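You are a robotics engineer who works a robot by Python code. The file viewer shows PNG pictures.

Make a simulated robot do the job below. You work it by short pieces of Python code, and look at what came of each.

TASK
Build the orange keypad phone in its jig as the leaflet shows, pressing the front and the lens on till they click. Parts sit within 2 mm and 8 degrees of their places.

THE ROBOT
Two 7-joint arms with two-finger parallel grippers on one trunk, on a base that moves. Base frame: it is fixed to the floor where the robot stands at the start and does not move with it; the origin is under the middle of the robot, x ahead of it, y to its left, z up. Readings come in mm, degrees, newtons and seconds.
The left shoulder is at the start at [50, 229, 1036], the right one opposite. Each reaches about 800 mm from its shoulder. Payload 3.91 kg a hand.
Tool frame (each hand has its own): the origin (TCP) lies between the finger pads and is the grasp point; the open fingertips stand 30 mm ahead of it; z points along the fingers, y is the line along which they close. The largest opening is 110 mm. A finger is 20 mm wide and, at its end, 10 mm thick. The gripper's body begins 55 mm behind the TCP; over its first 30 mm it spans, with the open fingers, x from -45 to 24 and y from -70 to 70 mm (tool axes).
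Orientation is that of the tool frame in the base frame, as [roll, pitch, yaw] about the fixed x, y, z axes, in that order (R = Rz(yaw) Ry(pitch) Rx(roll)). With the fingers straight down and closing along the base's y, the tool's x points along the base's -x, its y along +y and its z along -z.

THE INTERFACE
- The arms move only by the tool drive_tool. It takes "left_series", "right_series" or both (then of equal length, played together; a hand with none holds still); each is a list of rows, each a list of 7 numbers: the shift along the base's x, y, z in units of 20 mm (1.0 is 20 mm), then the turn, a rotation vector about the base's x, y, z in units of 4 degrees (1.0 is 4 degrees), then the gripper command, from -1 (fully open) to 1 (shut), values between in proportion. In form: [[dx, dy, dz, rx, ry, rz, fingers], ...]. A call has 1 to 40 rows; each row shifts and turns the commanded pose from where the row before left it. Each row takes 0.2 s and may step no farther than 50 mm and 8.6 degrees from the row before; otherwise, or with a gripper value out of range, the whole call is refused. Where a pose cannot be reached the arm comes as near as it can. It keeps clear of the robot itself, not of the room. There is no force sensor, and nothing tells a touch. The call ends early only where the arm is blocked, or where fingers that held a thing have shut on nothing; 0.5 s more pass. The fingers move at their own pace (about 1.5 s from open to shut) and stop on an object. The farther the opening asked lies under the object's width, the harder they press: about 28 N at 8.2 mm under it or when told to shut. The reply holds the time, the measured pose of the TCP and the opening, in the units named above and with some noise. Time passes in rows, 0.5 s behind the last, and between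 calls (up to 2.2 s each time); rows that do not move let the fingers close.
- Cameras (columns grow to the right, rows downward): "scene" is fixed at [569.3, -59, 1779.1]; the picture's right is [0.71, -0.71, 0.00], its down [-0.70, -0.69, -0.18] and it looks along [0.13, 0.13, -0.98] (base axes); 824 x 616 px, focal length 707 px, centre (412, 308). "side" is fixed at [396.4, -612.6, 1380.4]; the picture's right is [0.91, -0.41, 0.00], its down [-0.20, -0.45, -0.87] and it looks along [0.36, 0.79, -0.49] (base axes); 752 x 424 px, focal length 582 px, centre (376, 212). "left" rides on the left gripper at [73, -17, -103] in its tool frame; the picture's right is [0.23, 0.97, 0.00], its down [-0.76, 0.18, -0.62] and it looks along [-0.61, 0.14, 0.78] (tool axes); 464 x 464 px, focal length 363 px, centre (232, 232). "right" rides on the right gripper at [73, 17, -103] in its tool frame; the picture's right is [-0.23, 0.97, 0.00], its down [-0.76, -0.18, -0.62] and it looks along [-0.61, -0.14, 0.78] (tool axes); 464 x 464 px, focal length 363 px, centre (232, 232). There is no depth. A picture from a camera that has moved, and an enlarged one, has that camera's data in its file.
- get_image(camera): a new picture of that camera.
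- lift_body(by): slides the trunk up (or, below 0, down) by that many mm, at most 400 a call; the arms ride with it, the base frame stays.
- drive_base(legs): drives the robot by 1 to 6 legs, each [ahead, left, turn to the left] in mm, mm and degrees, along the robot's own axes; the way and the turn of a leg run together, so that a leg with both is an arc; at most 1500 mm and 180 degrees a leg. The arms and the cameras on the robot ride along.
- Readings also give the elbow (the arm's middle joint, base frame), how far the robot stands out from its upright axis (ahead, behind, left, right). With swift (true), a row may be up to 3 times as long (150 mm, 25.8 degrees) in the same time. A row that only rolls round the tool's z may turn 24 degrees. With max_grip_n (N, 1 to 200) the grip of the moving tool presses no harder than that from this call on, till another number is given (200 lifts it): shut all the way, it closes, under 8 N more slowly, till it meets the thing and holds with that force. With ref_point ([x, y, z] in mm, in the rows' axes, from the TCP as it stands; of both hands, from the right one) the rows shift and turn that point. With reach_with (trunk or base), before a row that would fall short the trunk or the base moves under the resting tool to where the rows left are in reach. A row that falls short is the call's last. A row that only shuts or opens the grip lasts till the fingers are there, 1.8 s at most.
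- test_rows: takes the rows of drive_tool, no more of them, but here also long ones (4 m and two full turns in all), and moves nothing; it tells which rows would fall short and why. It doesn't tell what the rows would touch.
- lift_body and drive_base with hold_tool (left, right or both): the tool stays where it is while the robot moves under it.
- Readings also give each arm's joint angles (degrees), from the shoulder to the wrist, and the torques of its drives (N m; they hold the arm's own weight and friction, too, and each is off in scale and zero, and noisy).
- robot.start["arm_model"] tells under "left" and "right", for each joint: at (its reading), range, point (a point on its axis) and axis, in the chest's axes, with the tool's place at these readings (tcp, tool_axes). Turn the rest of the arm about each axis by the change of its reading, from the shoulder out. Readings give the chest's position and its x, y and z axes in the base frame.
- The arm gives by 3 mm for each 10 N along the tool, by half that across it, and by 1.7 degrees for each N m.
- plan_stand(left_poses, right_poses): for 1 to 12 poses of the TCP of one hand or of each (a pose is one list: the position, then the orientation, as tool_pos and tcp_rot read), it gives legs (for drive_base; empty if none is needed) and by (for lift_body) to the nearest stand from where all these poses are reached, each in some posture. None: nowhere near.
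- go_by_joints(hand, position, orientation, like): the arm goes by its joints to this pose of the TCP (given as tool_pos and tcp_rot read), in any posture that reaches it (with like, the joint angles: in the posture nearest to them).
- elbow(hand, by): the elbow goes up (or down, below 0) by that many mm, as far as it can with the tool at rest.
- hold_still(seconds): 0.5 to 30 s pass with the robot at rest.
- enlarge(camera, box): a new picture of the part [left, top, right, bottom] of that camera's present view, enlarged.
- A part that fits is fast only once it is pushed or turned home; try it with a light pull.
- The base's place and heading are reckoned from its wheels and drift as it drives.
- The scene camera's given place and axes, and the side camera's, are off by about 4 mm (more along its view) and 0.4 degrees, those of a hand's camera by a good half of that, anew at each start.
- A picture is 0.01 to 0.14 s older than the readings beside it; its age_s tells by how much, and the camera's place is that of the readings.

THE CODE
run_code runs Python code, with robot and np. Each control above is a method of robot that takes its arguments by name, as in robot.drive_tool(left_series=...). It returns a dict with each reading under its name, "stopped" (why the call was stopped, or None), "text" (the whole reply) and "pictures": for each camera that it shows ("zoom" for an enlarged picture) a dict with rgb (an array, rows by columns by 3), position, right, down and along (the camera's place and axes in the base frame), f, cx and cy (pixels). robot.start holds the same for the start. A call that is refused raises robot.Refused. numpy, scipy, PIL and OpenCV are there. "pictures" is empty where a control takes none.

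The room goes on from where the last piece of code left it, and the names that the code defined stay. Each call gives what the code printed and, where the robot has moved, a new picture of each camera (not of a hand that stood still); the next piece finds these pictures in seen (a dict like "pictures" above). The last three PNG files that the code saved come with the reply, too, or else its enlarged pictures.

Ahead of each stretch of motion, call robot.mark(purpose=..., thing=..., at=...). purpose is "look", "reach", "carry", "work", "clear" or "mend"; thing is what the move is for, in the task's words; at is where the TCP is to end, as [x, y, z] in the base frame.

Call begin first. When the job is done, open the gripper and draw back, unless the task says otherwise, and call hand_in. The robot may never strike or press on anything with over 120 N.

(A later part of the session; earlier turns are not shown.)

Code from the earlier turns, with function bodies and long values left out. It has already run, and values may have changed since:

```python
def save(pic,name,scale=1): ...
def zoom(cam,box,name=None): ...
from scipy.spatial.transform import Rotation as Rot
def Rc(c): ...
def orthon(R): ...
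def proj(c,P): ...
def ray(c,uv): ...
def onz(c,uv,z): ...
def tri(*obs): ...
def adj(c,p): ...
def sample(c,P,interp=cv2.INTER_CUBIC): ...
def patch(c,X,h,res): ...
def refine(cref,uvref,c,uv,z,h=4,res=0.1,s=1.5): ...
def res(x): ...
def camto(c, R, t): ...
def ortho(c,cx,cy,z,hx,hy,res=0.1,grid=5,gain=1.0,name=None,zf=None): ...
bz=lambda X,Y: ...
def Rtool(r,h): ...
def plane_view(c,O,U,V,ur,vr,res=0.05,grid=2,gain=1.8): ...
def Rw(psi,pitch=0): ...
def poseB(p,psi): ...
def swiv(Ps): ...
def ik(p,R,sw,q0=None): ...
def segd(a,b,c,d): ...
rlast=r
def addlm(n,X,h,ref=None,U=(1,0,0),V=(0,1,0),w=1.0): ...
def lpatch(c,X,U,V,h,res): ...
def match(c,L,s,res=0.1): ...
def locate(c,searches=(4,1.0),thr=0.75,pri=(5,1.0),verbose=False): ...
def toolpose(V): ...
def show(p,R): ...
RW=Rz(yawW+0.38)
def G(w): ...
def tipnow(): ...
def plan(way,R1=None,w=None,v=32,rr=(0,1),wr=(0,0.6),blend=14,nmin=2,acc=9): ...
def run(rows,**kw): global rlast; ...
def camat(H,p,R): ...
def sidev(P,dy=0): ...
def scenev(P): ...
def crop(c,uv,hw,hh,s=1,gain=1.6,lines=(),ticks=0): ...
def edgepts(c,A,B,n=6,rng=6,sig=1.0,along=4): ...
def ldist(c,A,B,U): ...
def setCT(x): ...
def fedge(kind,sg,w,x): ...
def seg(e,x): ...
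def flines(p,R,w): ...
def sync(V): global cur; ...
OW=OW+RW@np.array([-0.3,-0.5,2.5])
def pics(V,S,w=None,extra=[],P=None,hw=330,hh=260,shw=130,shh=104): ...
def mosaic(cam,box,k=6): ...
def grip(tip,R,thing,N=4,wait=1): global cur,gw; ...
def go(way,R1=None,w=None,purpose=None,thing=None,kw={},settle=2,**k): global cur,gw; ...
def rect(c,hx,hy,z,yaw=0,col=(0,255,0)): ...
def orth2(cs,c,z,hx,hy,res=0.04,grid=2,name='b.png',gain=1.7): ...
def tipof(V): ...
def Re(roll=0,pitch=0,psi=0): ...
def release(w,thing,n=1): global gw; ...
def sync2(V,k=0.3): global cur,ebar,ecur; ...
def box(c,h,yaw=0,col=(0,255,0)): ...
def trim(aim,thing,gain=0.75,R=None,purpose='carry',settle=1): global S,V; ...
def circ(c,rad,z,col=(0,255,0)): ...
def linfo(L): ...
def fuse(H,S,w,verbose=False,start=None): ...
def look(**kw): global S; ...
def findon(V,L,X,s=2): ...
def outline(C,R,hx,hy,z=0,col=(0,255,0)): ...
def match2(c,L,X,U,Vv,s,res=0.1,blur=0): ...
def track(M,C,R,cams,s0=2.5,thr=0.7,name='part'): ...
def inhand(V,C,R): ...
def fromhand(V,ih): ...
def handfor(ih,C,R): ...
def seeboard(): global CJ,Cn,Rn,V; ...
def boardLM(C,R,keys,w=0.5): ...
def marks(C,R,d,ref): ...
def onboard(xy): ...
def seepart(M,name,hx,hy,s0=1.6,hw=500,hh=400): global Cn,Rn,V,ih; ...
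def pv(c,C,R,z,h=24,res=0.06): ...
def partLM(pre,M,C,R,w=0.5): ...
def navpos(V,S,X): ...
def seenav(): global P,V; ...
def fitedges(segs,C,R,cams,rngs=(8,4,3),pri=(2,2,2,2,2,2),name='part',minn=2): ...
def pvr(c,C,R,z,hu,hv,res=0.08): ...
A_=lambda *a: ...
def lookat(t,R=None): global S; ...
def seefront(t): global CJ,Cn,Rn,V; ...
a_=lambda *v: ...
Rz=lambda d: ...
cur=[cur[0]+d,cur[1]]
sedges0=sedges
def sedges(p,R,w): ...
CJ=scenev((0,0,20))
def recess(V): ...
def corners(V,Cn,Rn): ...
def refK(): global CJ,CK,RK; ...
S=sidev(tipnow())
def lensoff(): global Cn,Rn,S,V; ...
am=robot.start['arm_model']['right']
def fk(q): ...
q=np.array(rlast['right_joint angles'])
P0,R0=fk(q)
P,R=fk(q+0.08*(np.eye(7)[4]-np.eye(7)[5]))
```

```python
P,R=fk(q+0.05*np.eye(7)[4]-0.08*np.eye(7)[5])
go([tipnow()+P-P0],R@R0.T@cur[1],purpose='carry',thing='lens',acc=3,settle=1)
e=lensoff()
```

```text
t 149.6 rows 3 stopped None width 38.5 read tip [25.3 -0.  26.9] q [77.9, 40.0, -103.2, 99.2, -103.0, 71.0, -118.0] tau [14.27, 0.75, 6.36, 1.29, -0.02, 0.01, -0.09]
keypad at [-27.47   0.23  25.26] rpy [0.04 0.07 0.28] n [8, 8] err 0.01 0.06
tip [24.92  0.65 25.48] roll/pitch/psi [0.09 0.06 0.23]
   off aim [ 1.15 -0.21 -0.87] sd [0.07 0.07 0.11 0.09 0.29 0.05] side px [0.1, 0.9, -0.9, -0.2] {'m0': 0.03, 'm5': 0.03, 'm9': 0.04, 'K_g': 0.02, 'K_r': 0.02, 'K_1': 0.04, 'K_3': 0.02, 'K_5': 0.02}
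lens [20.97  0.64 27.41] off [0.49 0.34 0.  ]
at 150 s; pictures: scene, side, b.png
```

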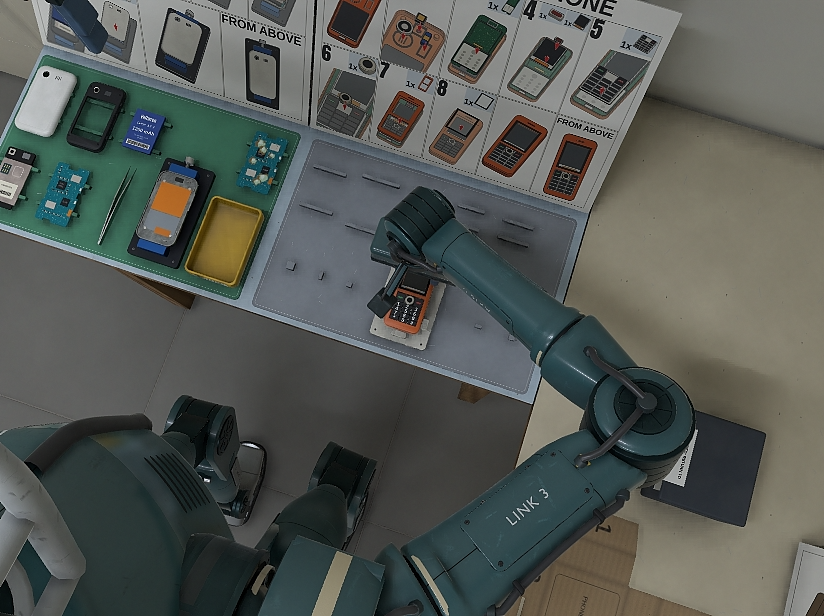

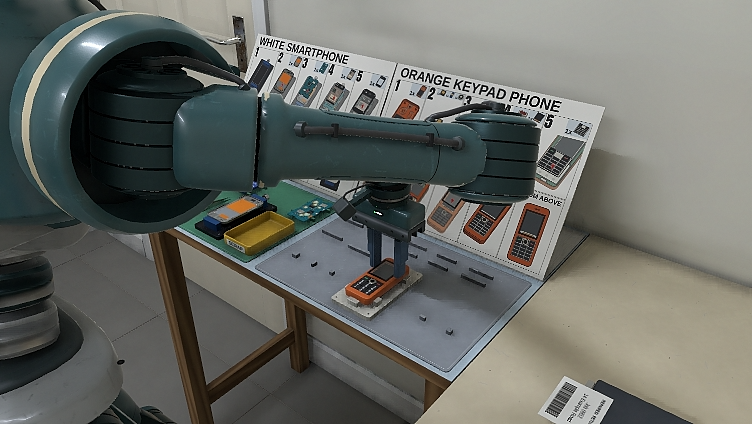

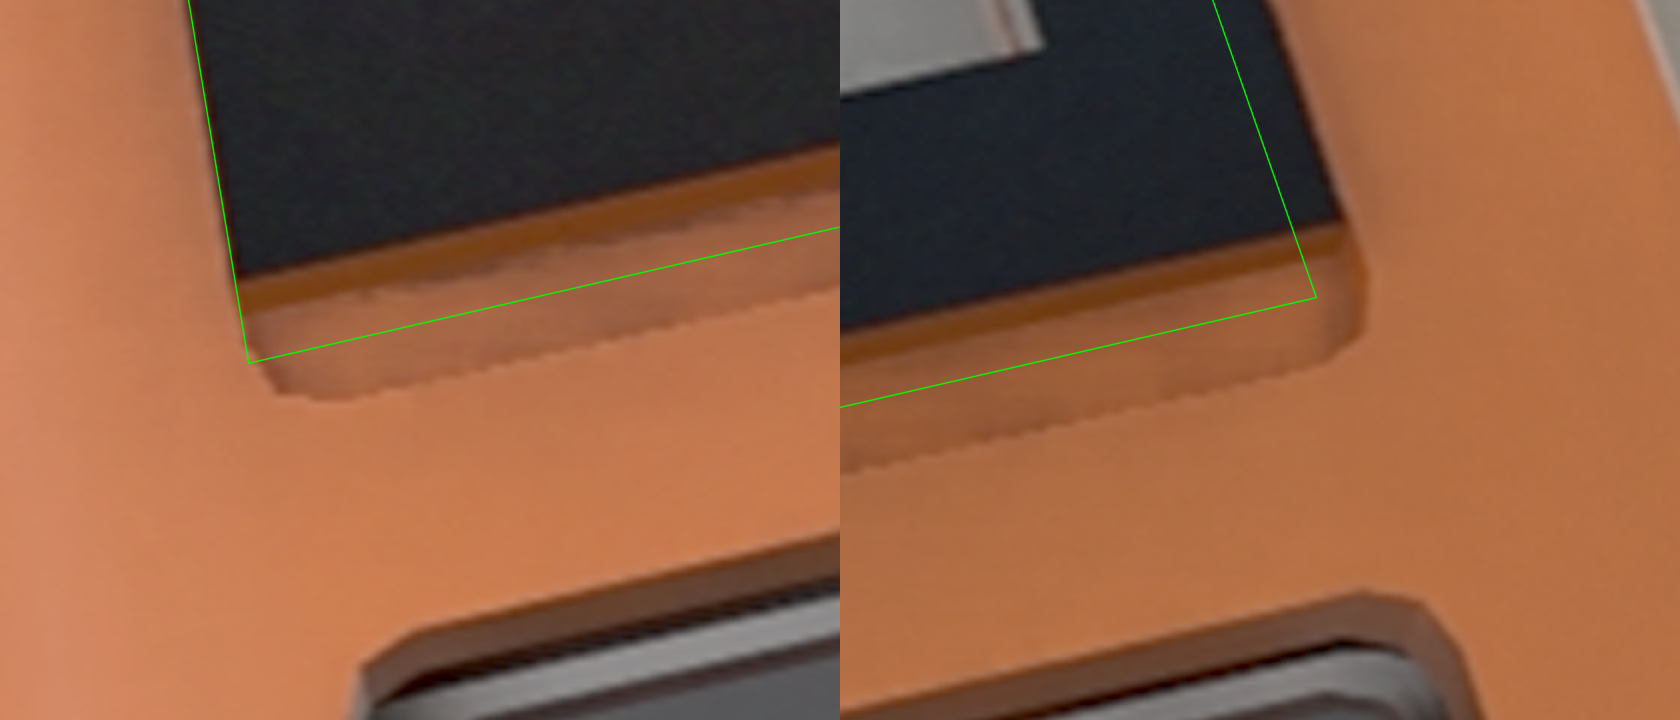

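```python
go([tipnow()+[-0.55,-0.3,0.1]],purpose='carry',thing='lens',acc=3,settle=1)
e=lensoff()
```

```text
t 150.3 rows 3 stopped None width 38.5 read tip [25.  -0.  26.4] q [77.9, 40.2, -103.2, 99.5, -103.1, 71.0, -118.0] tau [13.93, 1.22, 5.79, 1.18, 0.07, 0.15, -0.07]
keypad at [-27.51   0.2   25.27] rpy [0.1  0.05 0.16] n [8, 8] err 0.01 0.06
tip [24.36 -0.34 25.6 ] roll/pitch/psi [0.18 0.04 0.24]
   off aim [ 1.14 -0.89 -0.86] sd [0.07 0.07 0.11 0.09 0.29 0.05] side px [0.2, 1.0, -1.0, 0.4] {'m0': 0.05, 'm5': 0.01, 'm9': 0.04, 'K_g': 0.03, 'K_r': 0.02, 'K_1': 0.06, 'K_3': 0.04, 'K_5': 0.04}
lens [20.41 -0.34 27.52] off [-0.04 -0.54  0.  ]
at 150 s; pictures: scene, side, b.png
```

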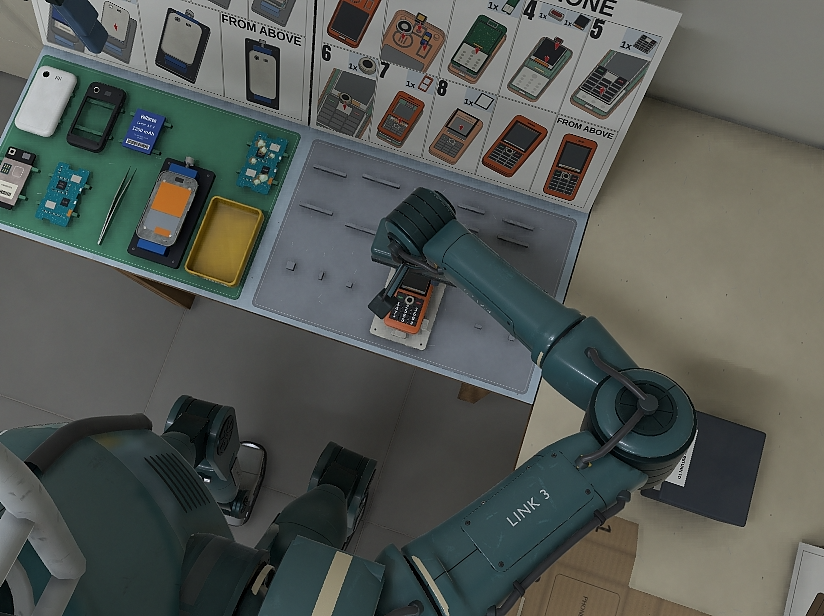

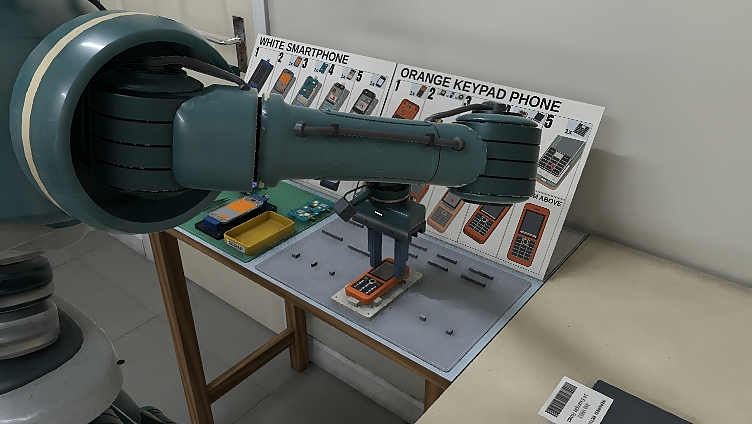

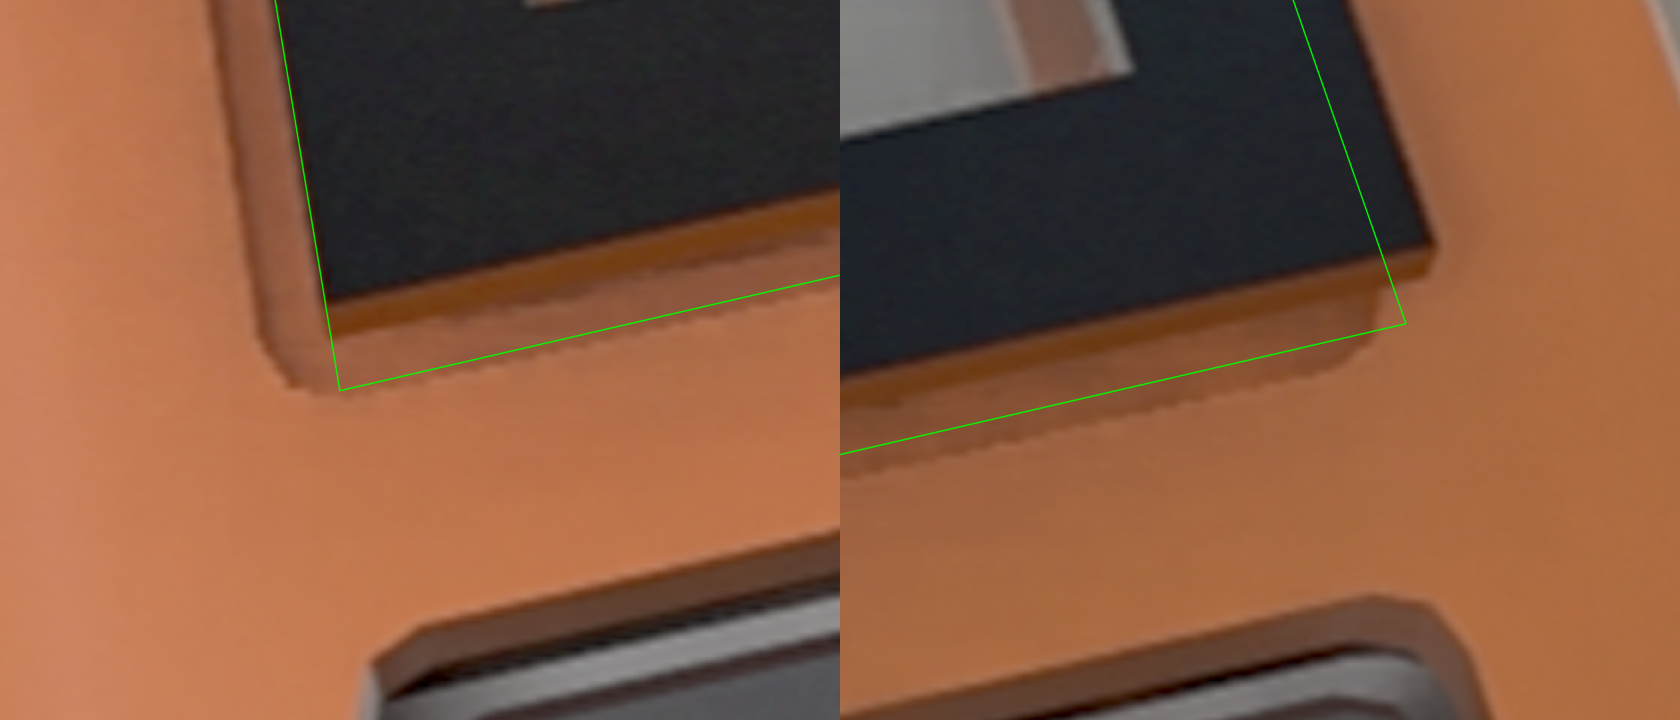

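```python
go([tipnow()+[0.0,0.22,0.0]],purpose='carry',thing='lens',acc=3,settle=0)
e=lensoff()
```

```text
t 151.2 rows 2 stopped None width 38.5 read tip [23.9  0.4 26.4] q [77.9, 40.1, -103.2, 99.5, -103.1, 71.0, -117.8] tau [13.8, 0.65, 5.91, 1.29, 0.1, 0.12, -0.12]
keypad at [-27.52   0.11  25.27] rpy [0.09 0.05 0.1 ] n [8, 8] err 0.01 0.07
tip [24.02  0.36 25.49] roll/pitch/psi [0.13 0.02 0.24]
   off aim [ 0.8  -0.41 -0.96] sd [0.07 0.07 0.11 0.09 0.29 0.05] side px [0.2, 0.9, -1.1, 0.2] {'m0': 0.03, 'm5': 0.02, 'm9': 0.05, 'K_g': 0.02, 'K_r': 0.03, 'K_1': 0.05, 'K_3': 0.03, 'K_5': 0.03}
lens [20.06  0.35 27.42] off [-0.37  0.27  0.  ]
at 151 s; pictures: scene, side, b.png
```

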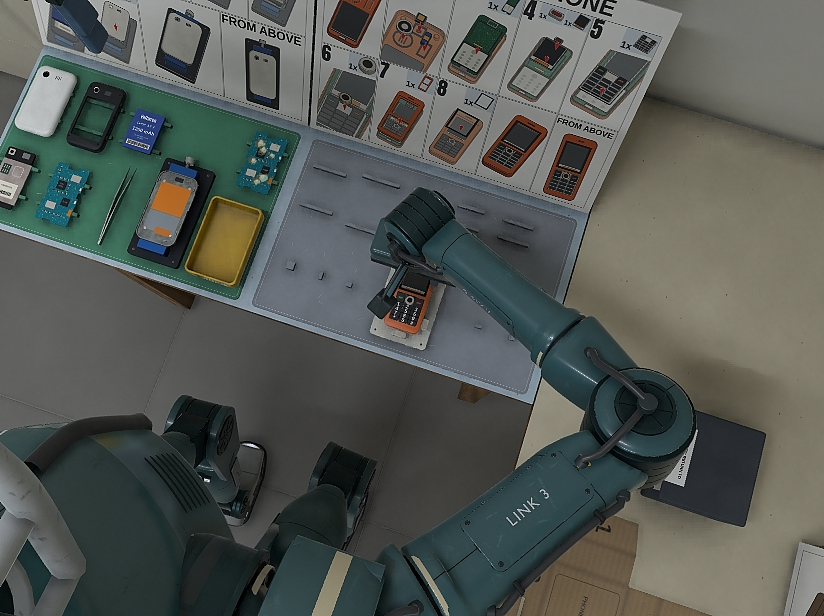

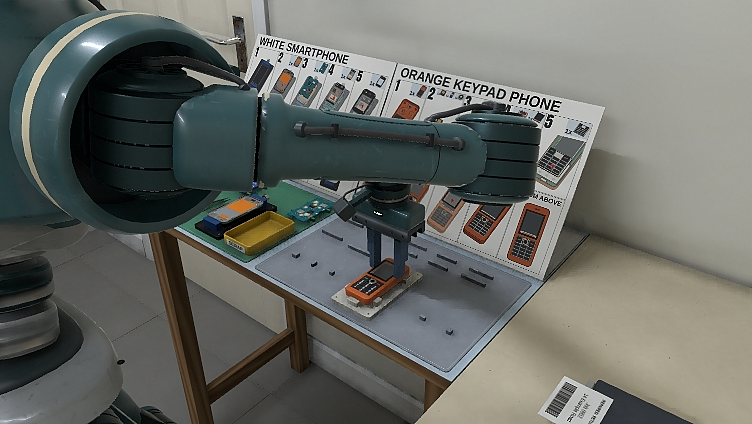

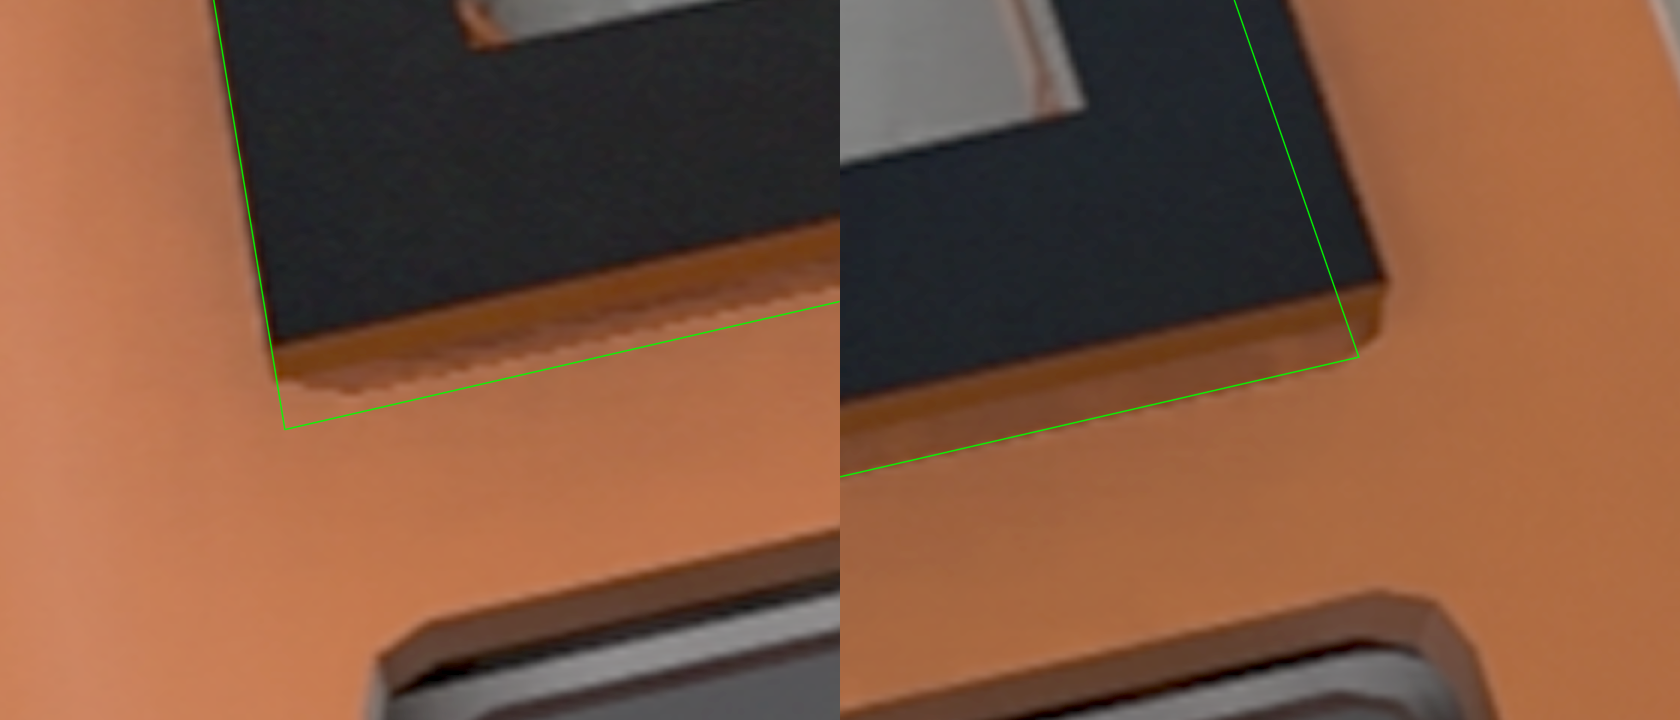

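```python
go([tipnow()+[0.17,0.0,0.0]],purpose='carry',thing='lens',acc=3,settle=0)
e=lensoff()
if np.abs(e).max()<0.31:
    release(44,'lens'); V=look(); pics(V,S,hw=600,hh=480,shw=200,shh=160)
```

```text
t 151.6 rows 2 stopped None width 38.5 read tip [23.8  0.4 26.3] q [77.9, 40.1, -103.2, 99.5, -103.1, 71.0, -117.8] tau [13.91, 0.48, 5.9, 1.54, 0.12, 0.1, -0.11]
keypad at [-27.53   0.13  25.25] rpy [0.07 0.06 0.12] n [8, 8] err 0.01 0.06
tip [23.98  0.41 25.49] roll/pitch/psi [0.16 0.01 0.24]
   off aim [ 0.59 -0.37 -0.97] sd [0.07 0.07 0.11 0.09 0.29 0.05] side px [0.3, 1.0, -1.1, 0.3] {'m0': 0.05, 'm5': 0.02, 'm9': 0.04, 'K_g': 0.04, 'K_r': 0.03, 'K_1': 0.07, 'K_3': 0.04, 'K_5': 0.04}
lens [20.03  0.4  27.41] off [-0.39  0.28  0.  ]
at 152 s; pictures: scene, side, b.png
```

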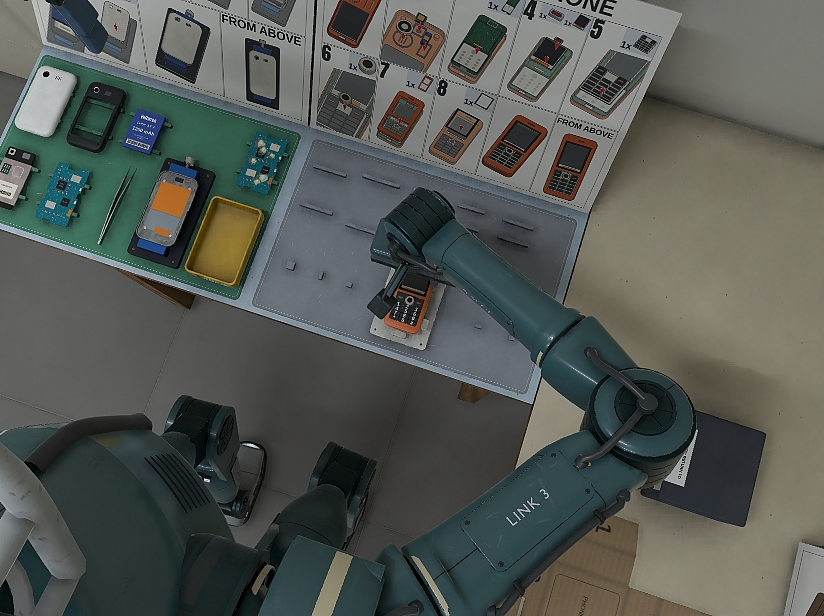

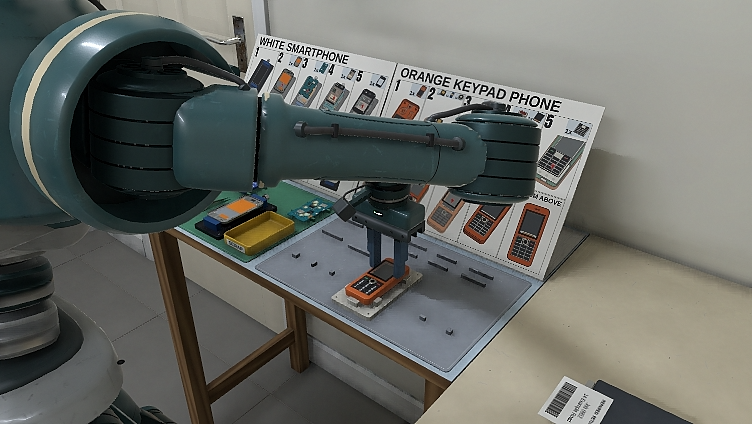

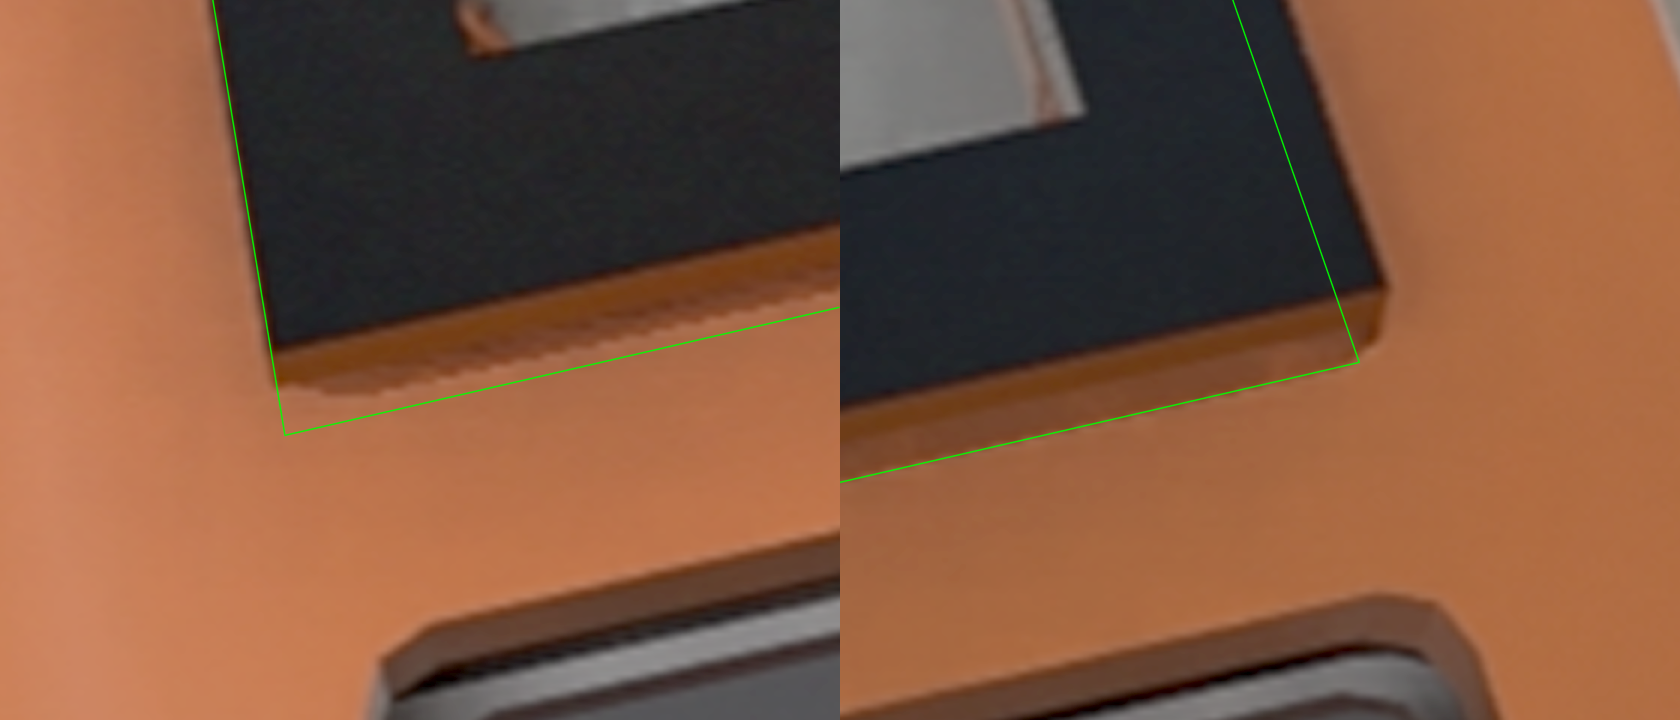

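```python
go([tipnow()+[0.25,0.0,0.0]],purpose='carry',thing='lens',acc=3,settle=0)
e=lensoff()
if np.abs(e).max()<0.31:
    release(44,'lens'); V=look(); pics(V,S,hw=600,hh=480,shw=200,shh=160)
```

```text
t 152.1 rows 2 stopped None width 38.5 read tip [23.8  0.5 26.3] q [77.9, 40.1, -103.2, 99.5, -103.1, 71.0, -117.8] tau [13.92, 0.84, 6.04, 1.41, 0.09, 0.12, -0.07]
keypad at [-27.55   0.16  25.27] rpy [0.08 0.09 0.15] n [8, 8] err 0.01 0.08
tip [23.99  0.45 25.5 ] roll/pitch/psi [0.16 0.02 0.25]
   off aim [ 0.35 -0.32 -0.96] sd [0.07 0.07 0.11 0.08 0.29 0.05] side px [0.3, 0.9, -1.0, 0.4] {'m0': 0.05, 'm5': 0.01, 'm9': 0.05, 'K_g': 0.04, 'K_r': 0.03, 'K_1': 0.07, 'K_3': 0.04, 'K_5': 0.04}
lens [20.04  0.44 27.42] off [-0.36  0.29  0.  ]
at 152 s; pictures: scene, side, b.png
```

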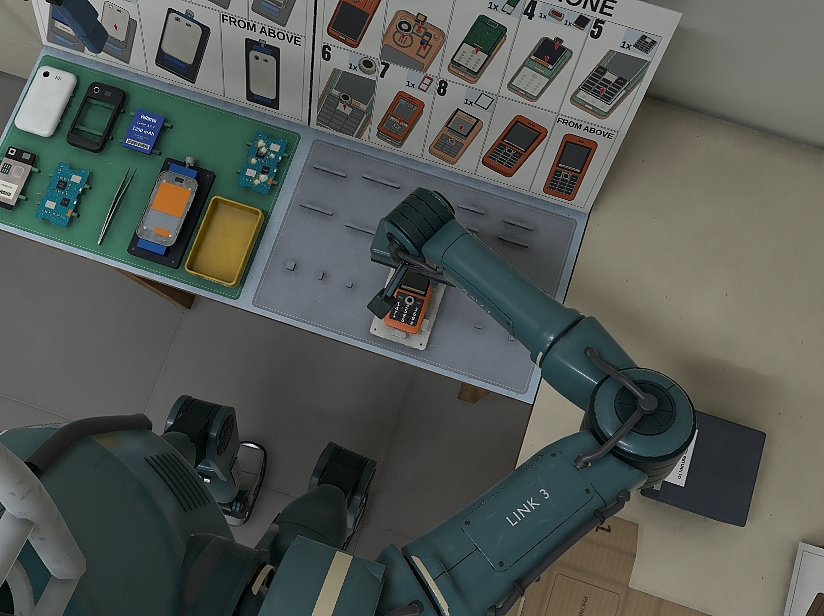

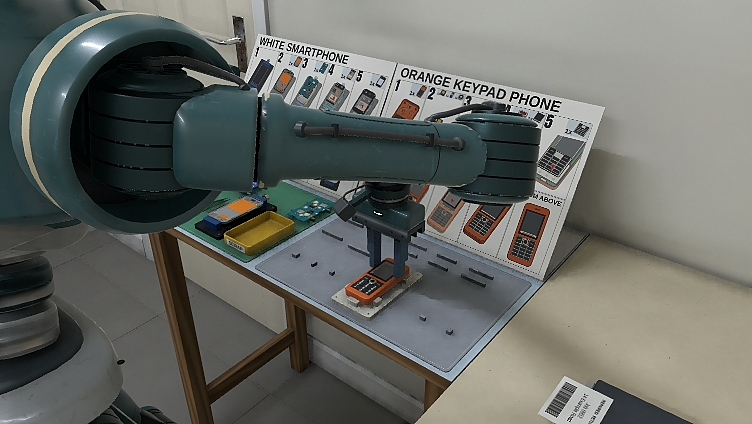

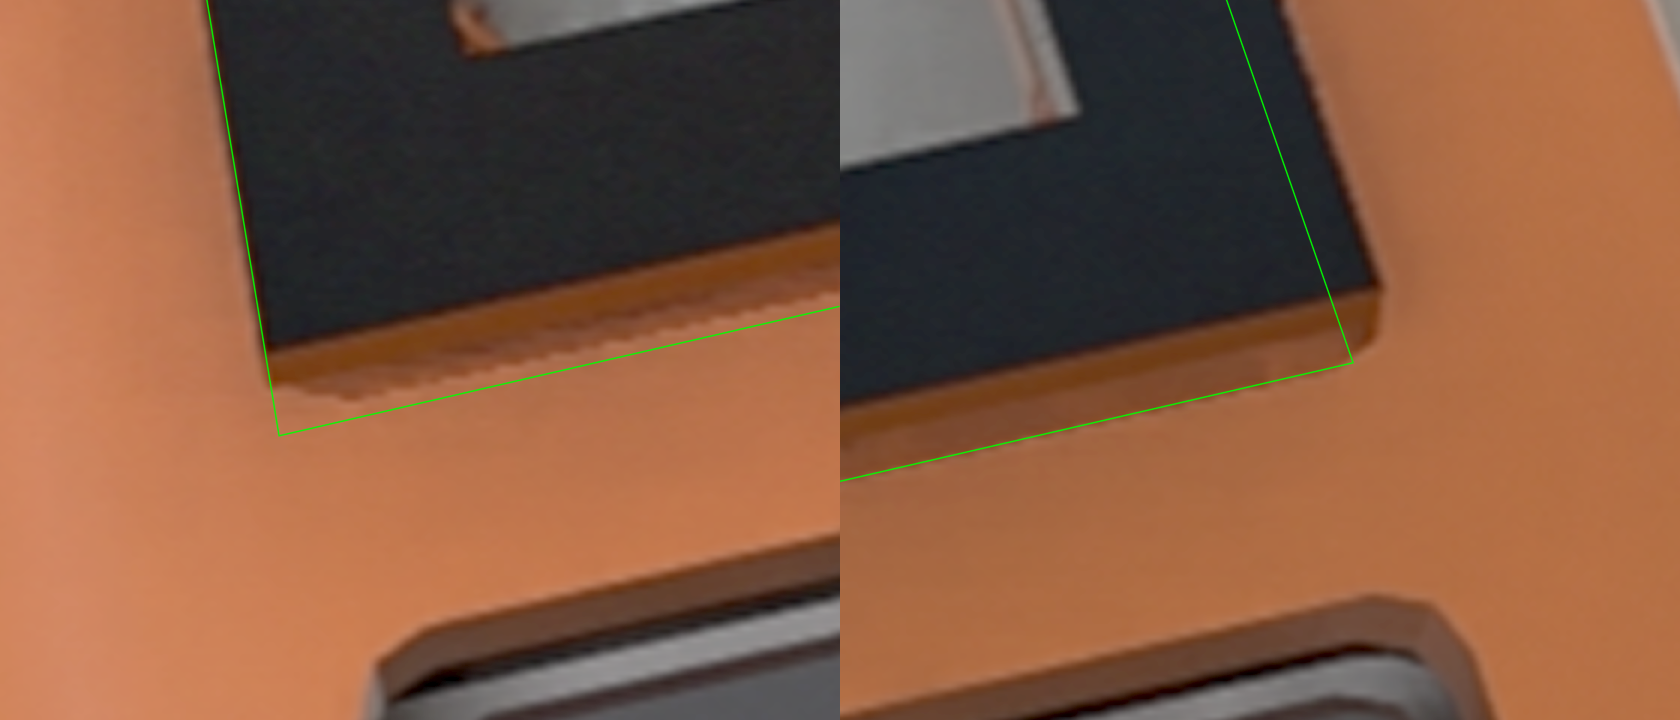

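```python
go([tipnow()+[0.2,-0.08,0.0]],purpose='carry',thing='lens',acc=3,settle=0)
e=lensoff()
if np.abs(e).max()<0.34:
    release(44,'lens'); V=look(); pics(V,S,hw=600,hh=480,shw=200,shh=160)
```

```text
t 152.6 rows 2 stopped None width 38.5 read tip [23.8  0.5 26.3] q [77.9, 40.1, -103.2, 99.5, -103.1, 71.0, -117.8] tau [14.02, 1.01, 6.08, 1.32, 0.12, 0.14, -0.08]
keypad at [-27.56   0.17  25.26] rpy [0.03 0.03 0.13] n [8, 8] err 0.01 0.06
tip [23.99  0.47 25.42] roll/pitch/psi [0.12 0.06 0.25]
   off aim [ 0.15 -0.22 -1.03] sd [0.07 0.07 0.12 0.09 0.29 0.06] side px [0.2, 0.9, -1.0, -0.5] {'m0': 0.06, 'm5': 0.03, 'm9': 0.07, 'K_g': 0.02, 'K_r': 0.03, 'K_1': 0.05, 'K_3': 0.02, 'K_5': 0.02}
lens [20.04  0.47 27.35] off [-0.36  0.31  0.  ]
at 153 s; pictures: scene, side, b.png
```

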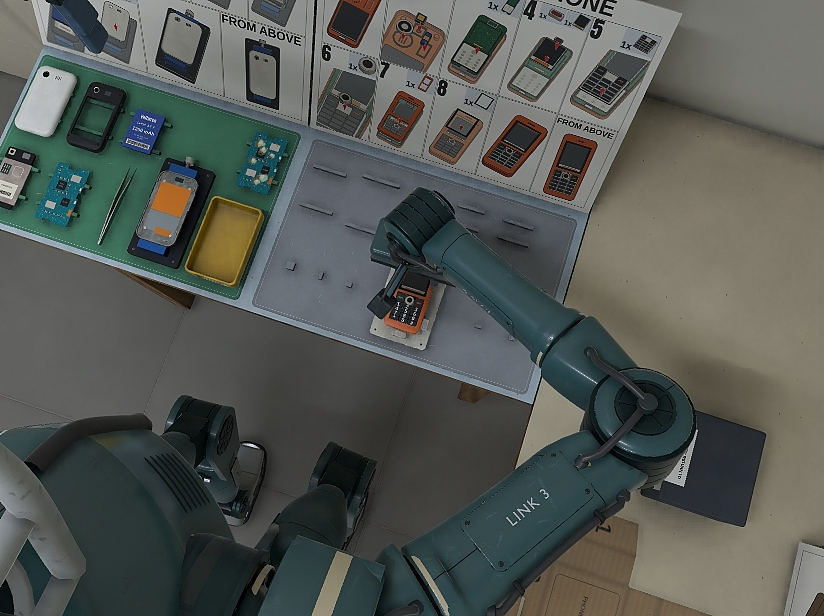

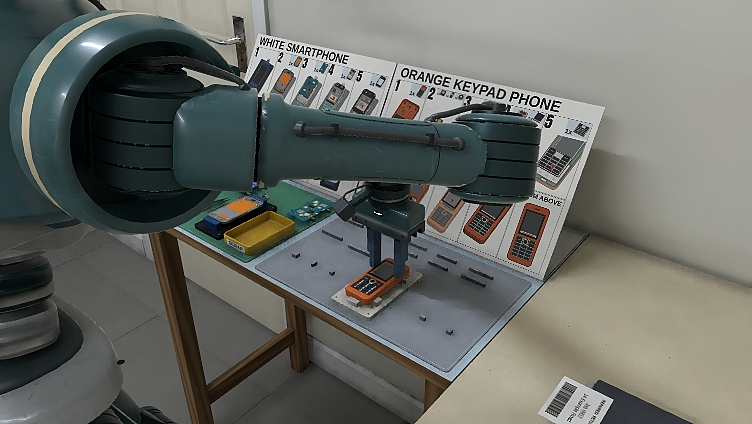

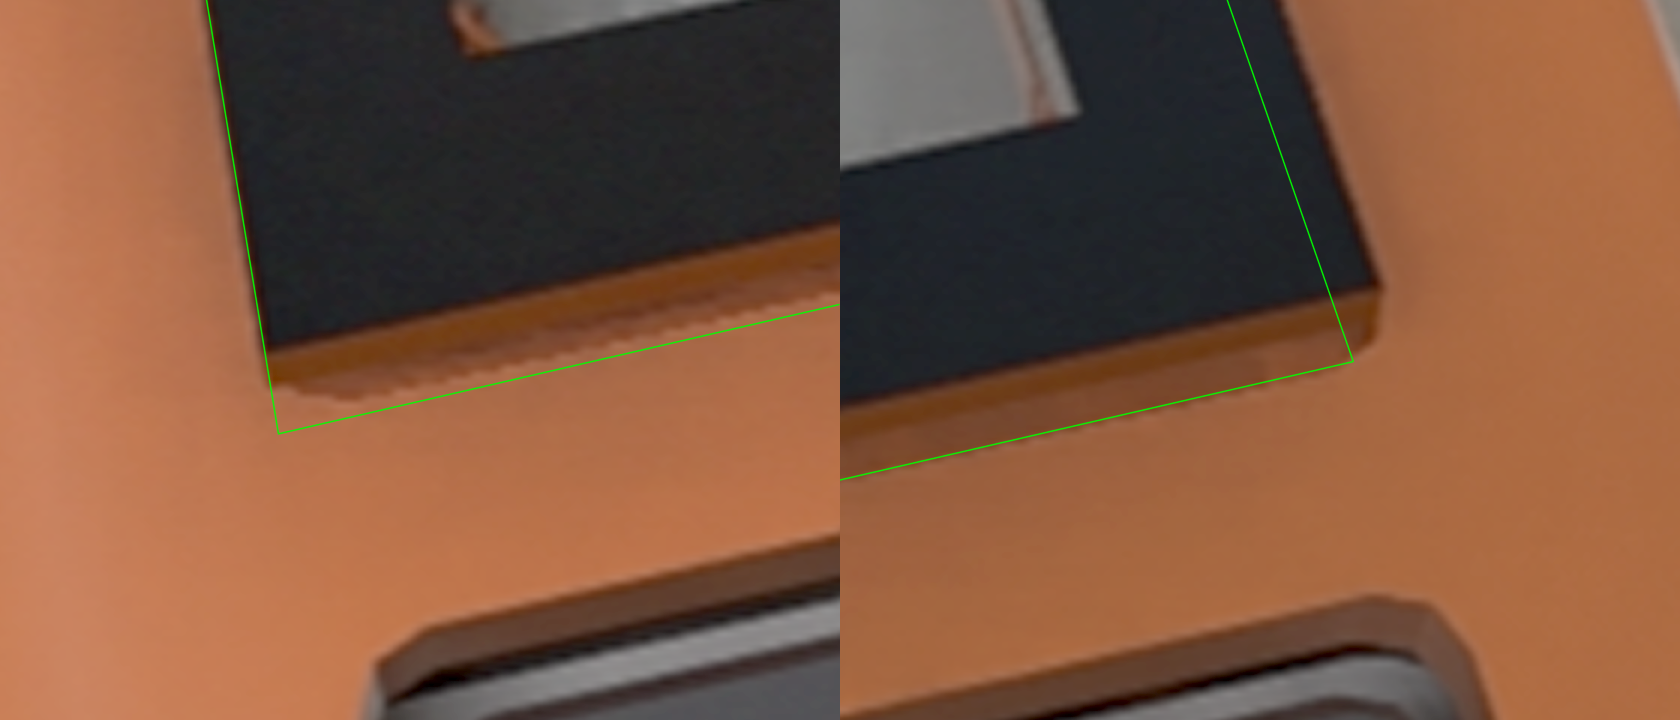

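```python
release(44,'lens'); sedges=sedges0
S=sidev(tipnow()); refK()
def sedges(p,R,w): return sedges0(p,R,w)[1:]
V=look()
LS4=[(a_(24.5,17,0),a_(24.5,-17,0),[0]),(a_(24.5,18.5,0),a_(24.5,4,0),[1]),
    (a_(-21.5,14,0),a_(-21.5,-14,0),[0,1,2]),(a_(-24.5,17,0),a_(-24.5,-17,0),[0]),
    (a_(-22,19.5,0),a_(-9,19.5,0),[0,1]),(a_(16,19.5,0),a_(23,19.5,0),[0,1]),
    (a_(-22,-19.5,0),a_(-8,-19.5,0),[0]),(a_(16,-19.5,0),a_(23,-19.5,0),[0])]
Cn,Rn=fitedges(LS4,a_(20.2,0.4,25.3),Rz(0.25),[V,S,CJ],rngs=(9,4,2.5),pri=(1,1,1,2,2,1),name='lens')
pics(V,S,w=0,hw=600,hh=480,shw=200,shh=160)
def corn4():
    a=np.hstack([crop(V,proj(V,a_(x,y,24.7)),60,55,s=4)[::-1,::-1] for x,y in((-3,18),(-3,-18),(43,18),(43,-18))])
    b=np.hstack([crop(S,proj(S,a_(x,y,24.7)),40,28,s=8) for x,y in((-3,18),(-3,-18),(43,18))])
    save(np.vstack([a,b]),'b.png')
corn4()
```

```text
t 153.2 rows 1 stopped None width 43.9 read tip [25.  -0.4 26.1] q [77.9, 40.4, -103.2, 99.7, -103.4, 70.8, -117.8] tau [14.32, 0.63, 5.88, 1.22, 0.17, 0.17, -0.16]
keypad at [-27.56   0.16  25.28] rpy [0.06 0.02 0.15] n [8, 8] err 0.02 0.08
tip [23.82  0.31 25.66] roll/pitch/psi [ 0.19 -0.14  0.31]
   off aim [-0.01 -0.38 -0.79] sd [0.06 0.05 0.1  0.08 0.1  0.04] side px [-0.0, 0.4, -0.5, 0.0] {'sTR': 0.02, 'm0': 0.02, 'm5': 0.05, 'm9': 0.01, 'K_g': 0.01, 'K_r': 0.02, 'K_1': 0.01, 'K_3': 0.03, 'K_5': 0.02}
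lens at [20.26  0.44 26.53] rpy [ 0.16 -0.09  0.38] [(0, -0.04), (1, 0.04), (0, -0.01), (1, 0.12), (2, -0.04), (0, 0.0), (0, -0.01), (1, -0.05), (0, -0.0), (1, -0.0), (0, 0.25)]
at 153 s; pictures: scene, right, side, a.png, b.png
```

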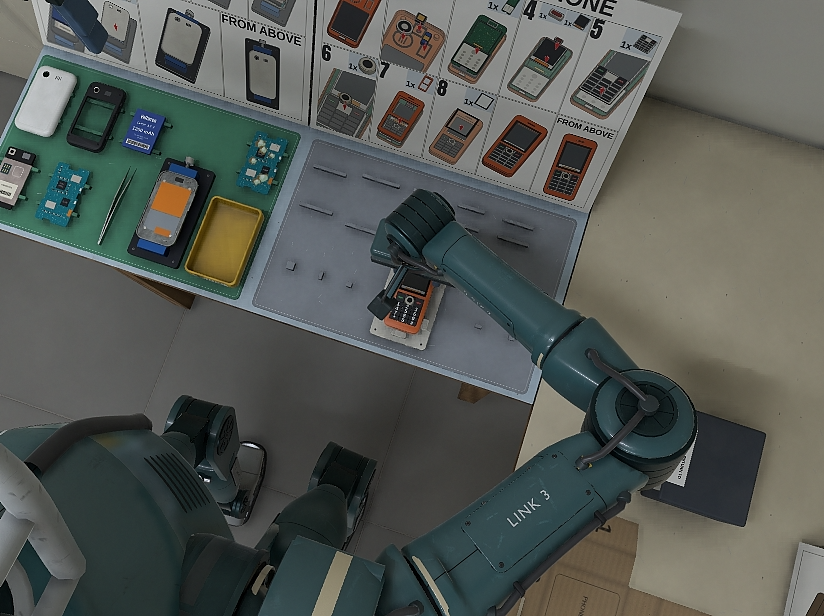

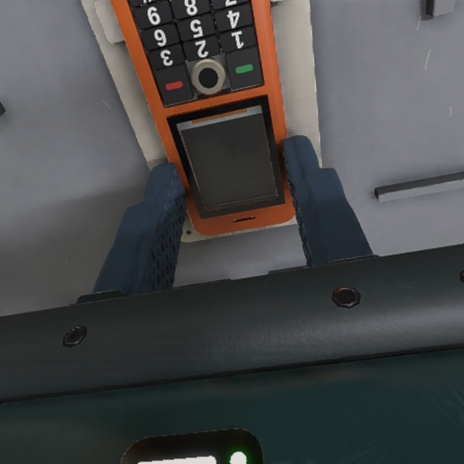

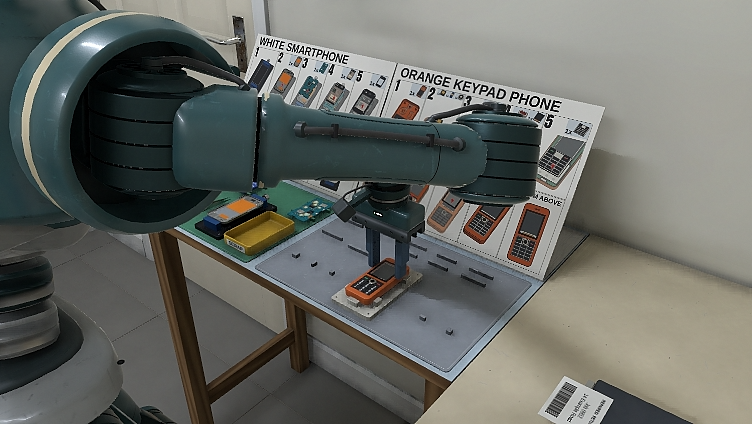

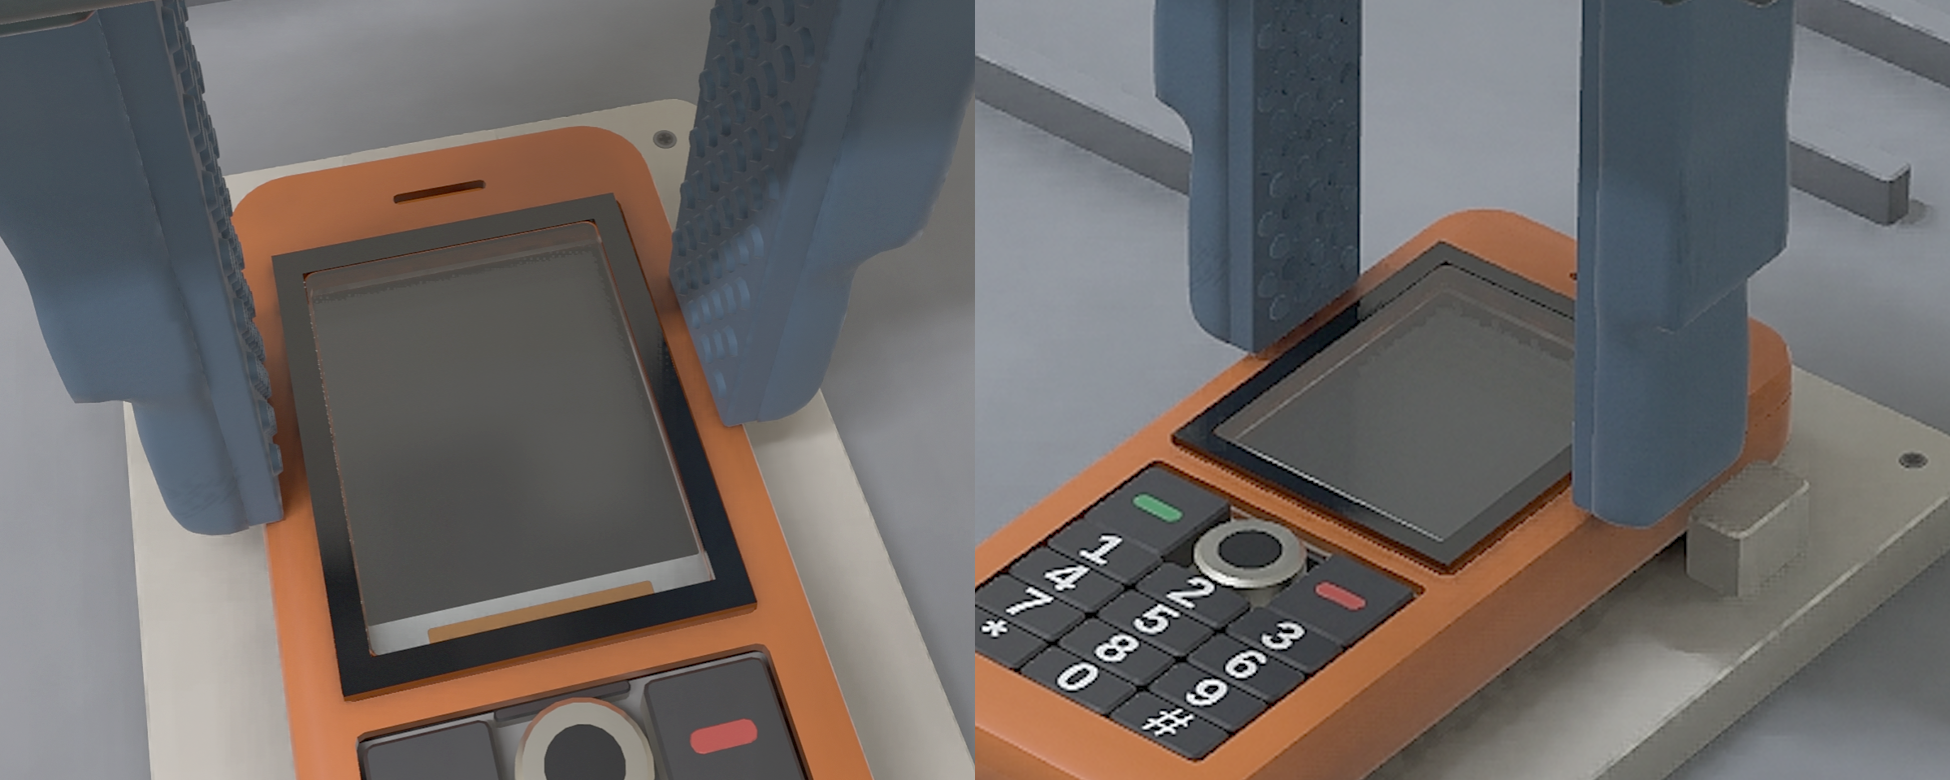

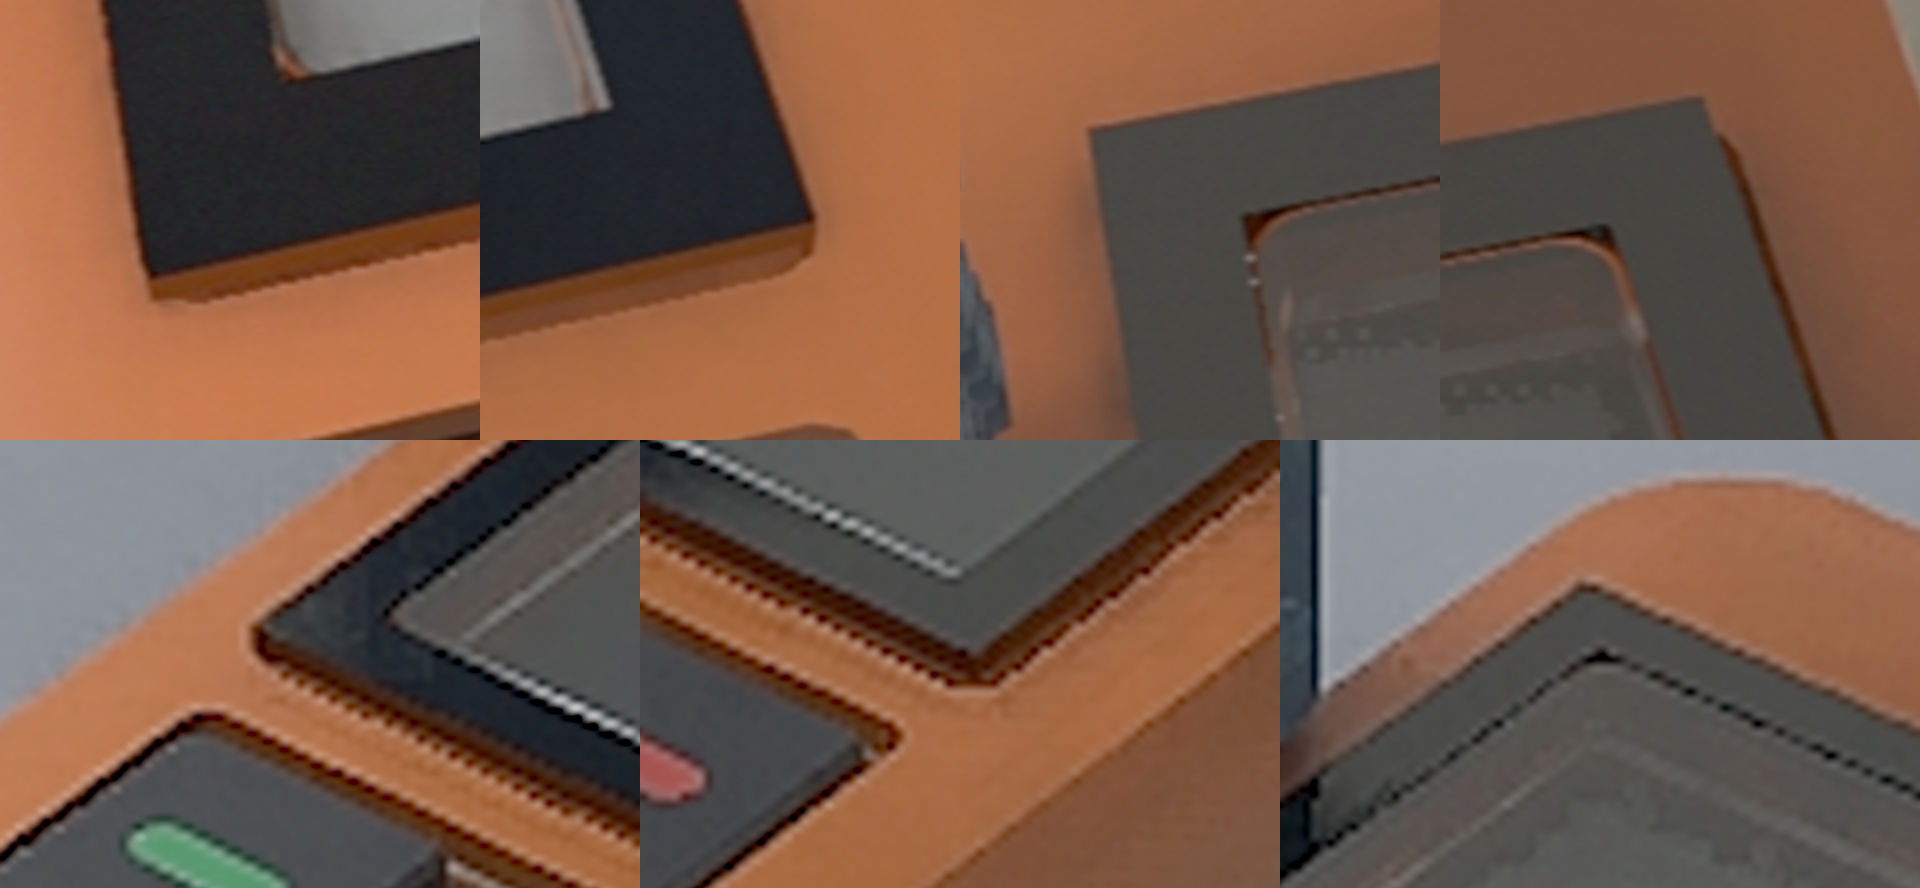

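```python
V['used']=1; sync2(V,0.6); t=tipnow(); print(t)
go([t+[0,0,8],[20.35,0.2,33.5],[20.35,0.2,28.6]],Re(0,0,0.2),w=15,purpose='reach',thing='lens',kw=dict(max_grip_n=20),acc=2.2,settle=2,wr=(0.3,0.6),blend=4)
V=look(); refK()
LS5=[(a_(-21.5,14,0),a_(-21.5,-14,0),[0,1,2]),(a_(-24.5,17,0),a_(-24.5,-17,0),[0]),(a_(24.5,-1,0),a_(24.5,-7,0),[0]),
    (a_(-22,19.5,0),a_(-11,19.5,0),[0,1]),(a_(-22,-19.5,0),a_(-11,-19.5,0),[0]),(a_(-20,-16.5,0),a_(-11,-16.5,0),[1])]
Cn,Rn=fitedges(LS5,Cn,Rn,[V,S,CJ],rngs=(5,3,2.5),pri=(1,1,1,.5,.5,1),name='lens')
pics(V,S,hw=600,hh=480,shw=200,shh=160)
```

```text
e [ 0.32 -1.34  0.75] mean [ 0.61 -0.71  1.45]
[23.94  0.56 25.94]
t 155.3 rows 9 stopped None width 14.4 read tip [21.9 -0.1 30.4] q [78.1, 40.9, -103.1, 100.8, -103.4, 71.1, -117.3] tau [13.67, 0.84, 5.89, 1.5, 0.04, 0.11, -0.17]
tip [21.16 -0.34 28.68] roll/pitch/psi [ 0.2  -0.15  0.19]
   off aim [ 0.81 -0.54  0.08] sd [0.07 0.07 0.18 0.1  0.11 0.06] side px [1.6, 1.6, -0.6, 1.5] {'sTL': 0.03, 'm0': 0.05, 'm5': 0.03, 'm9': 0.25, 'K_g': 0.08, 'K_r': 0.04, 'K_1': 0.17, 'K_3': 0.12, 'K_5': 0.13}
keypad at [-27.48  -0.16  25.25] rpy [0.08 0.11 0.23] n [8, 8] err 0.01 0.07
lens at [20.29  0.21 26.49] rpy [ 0.05 -0.1   0.29] [(0, 0.01), (1, 0.06), (2, -0.07), (0, 0.01), (0, 0.0), (0, -0.05), (1, -0.01), (0, 0.11), (1, -0.0)]
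at 155 s; pictures: scene, right, side, a.png
```

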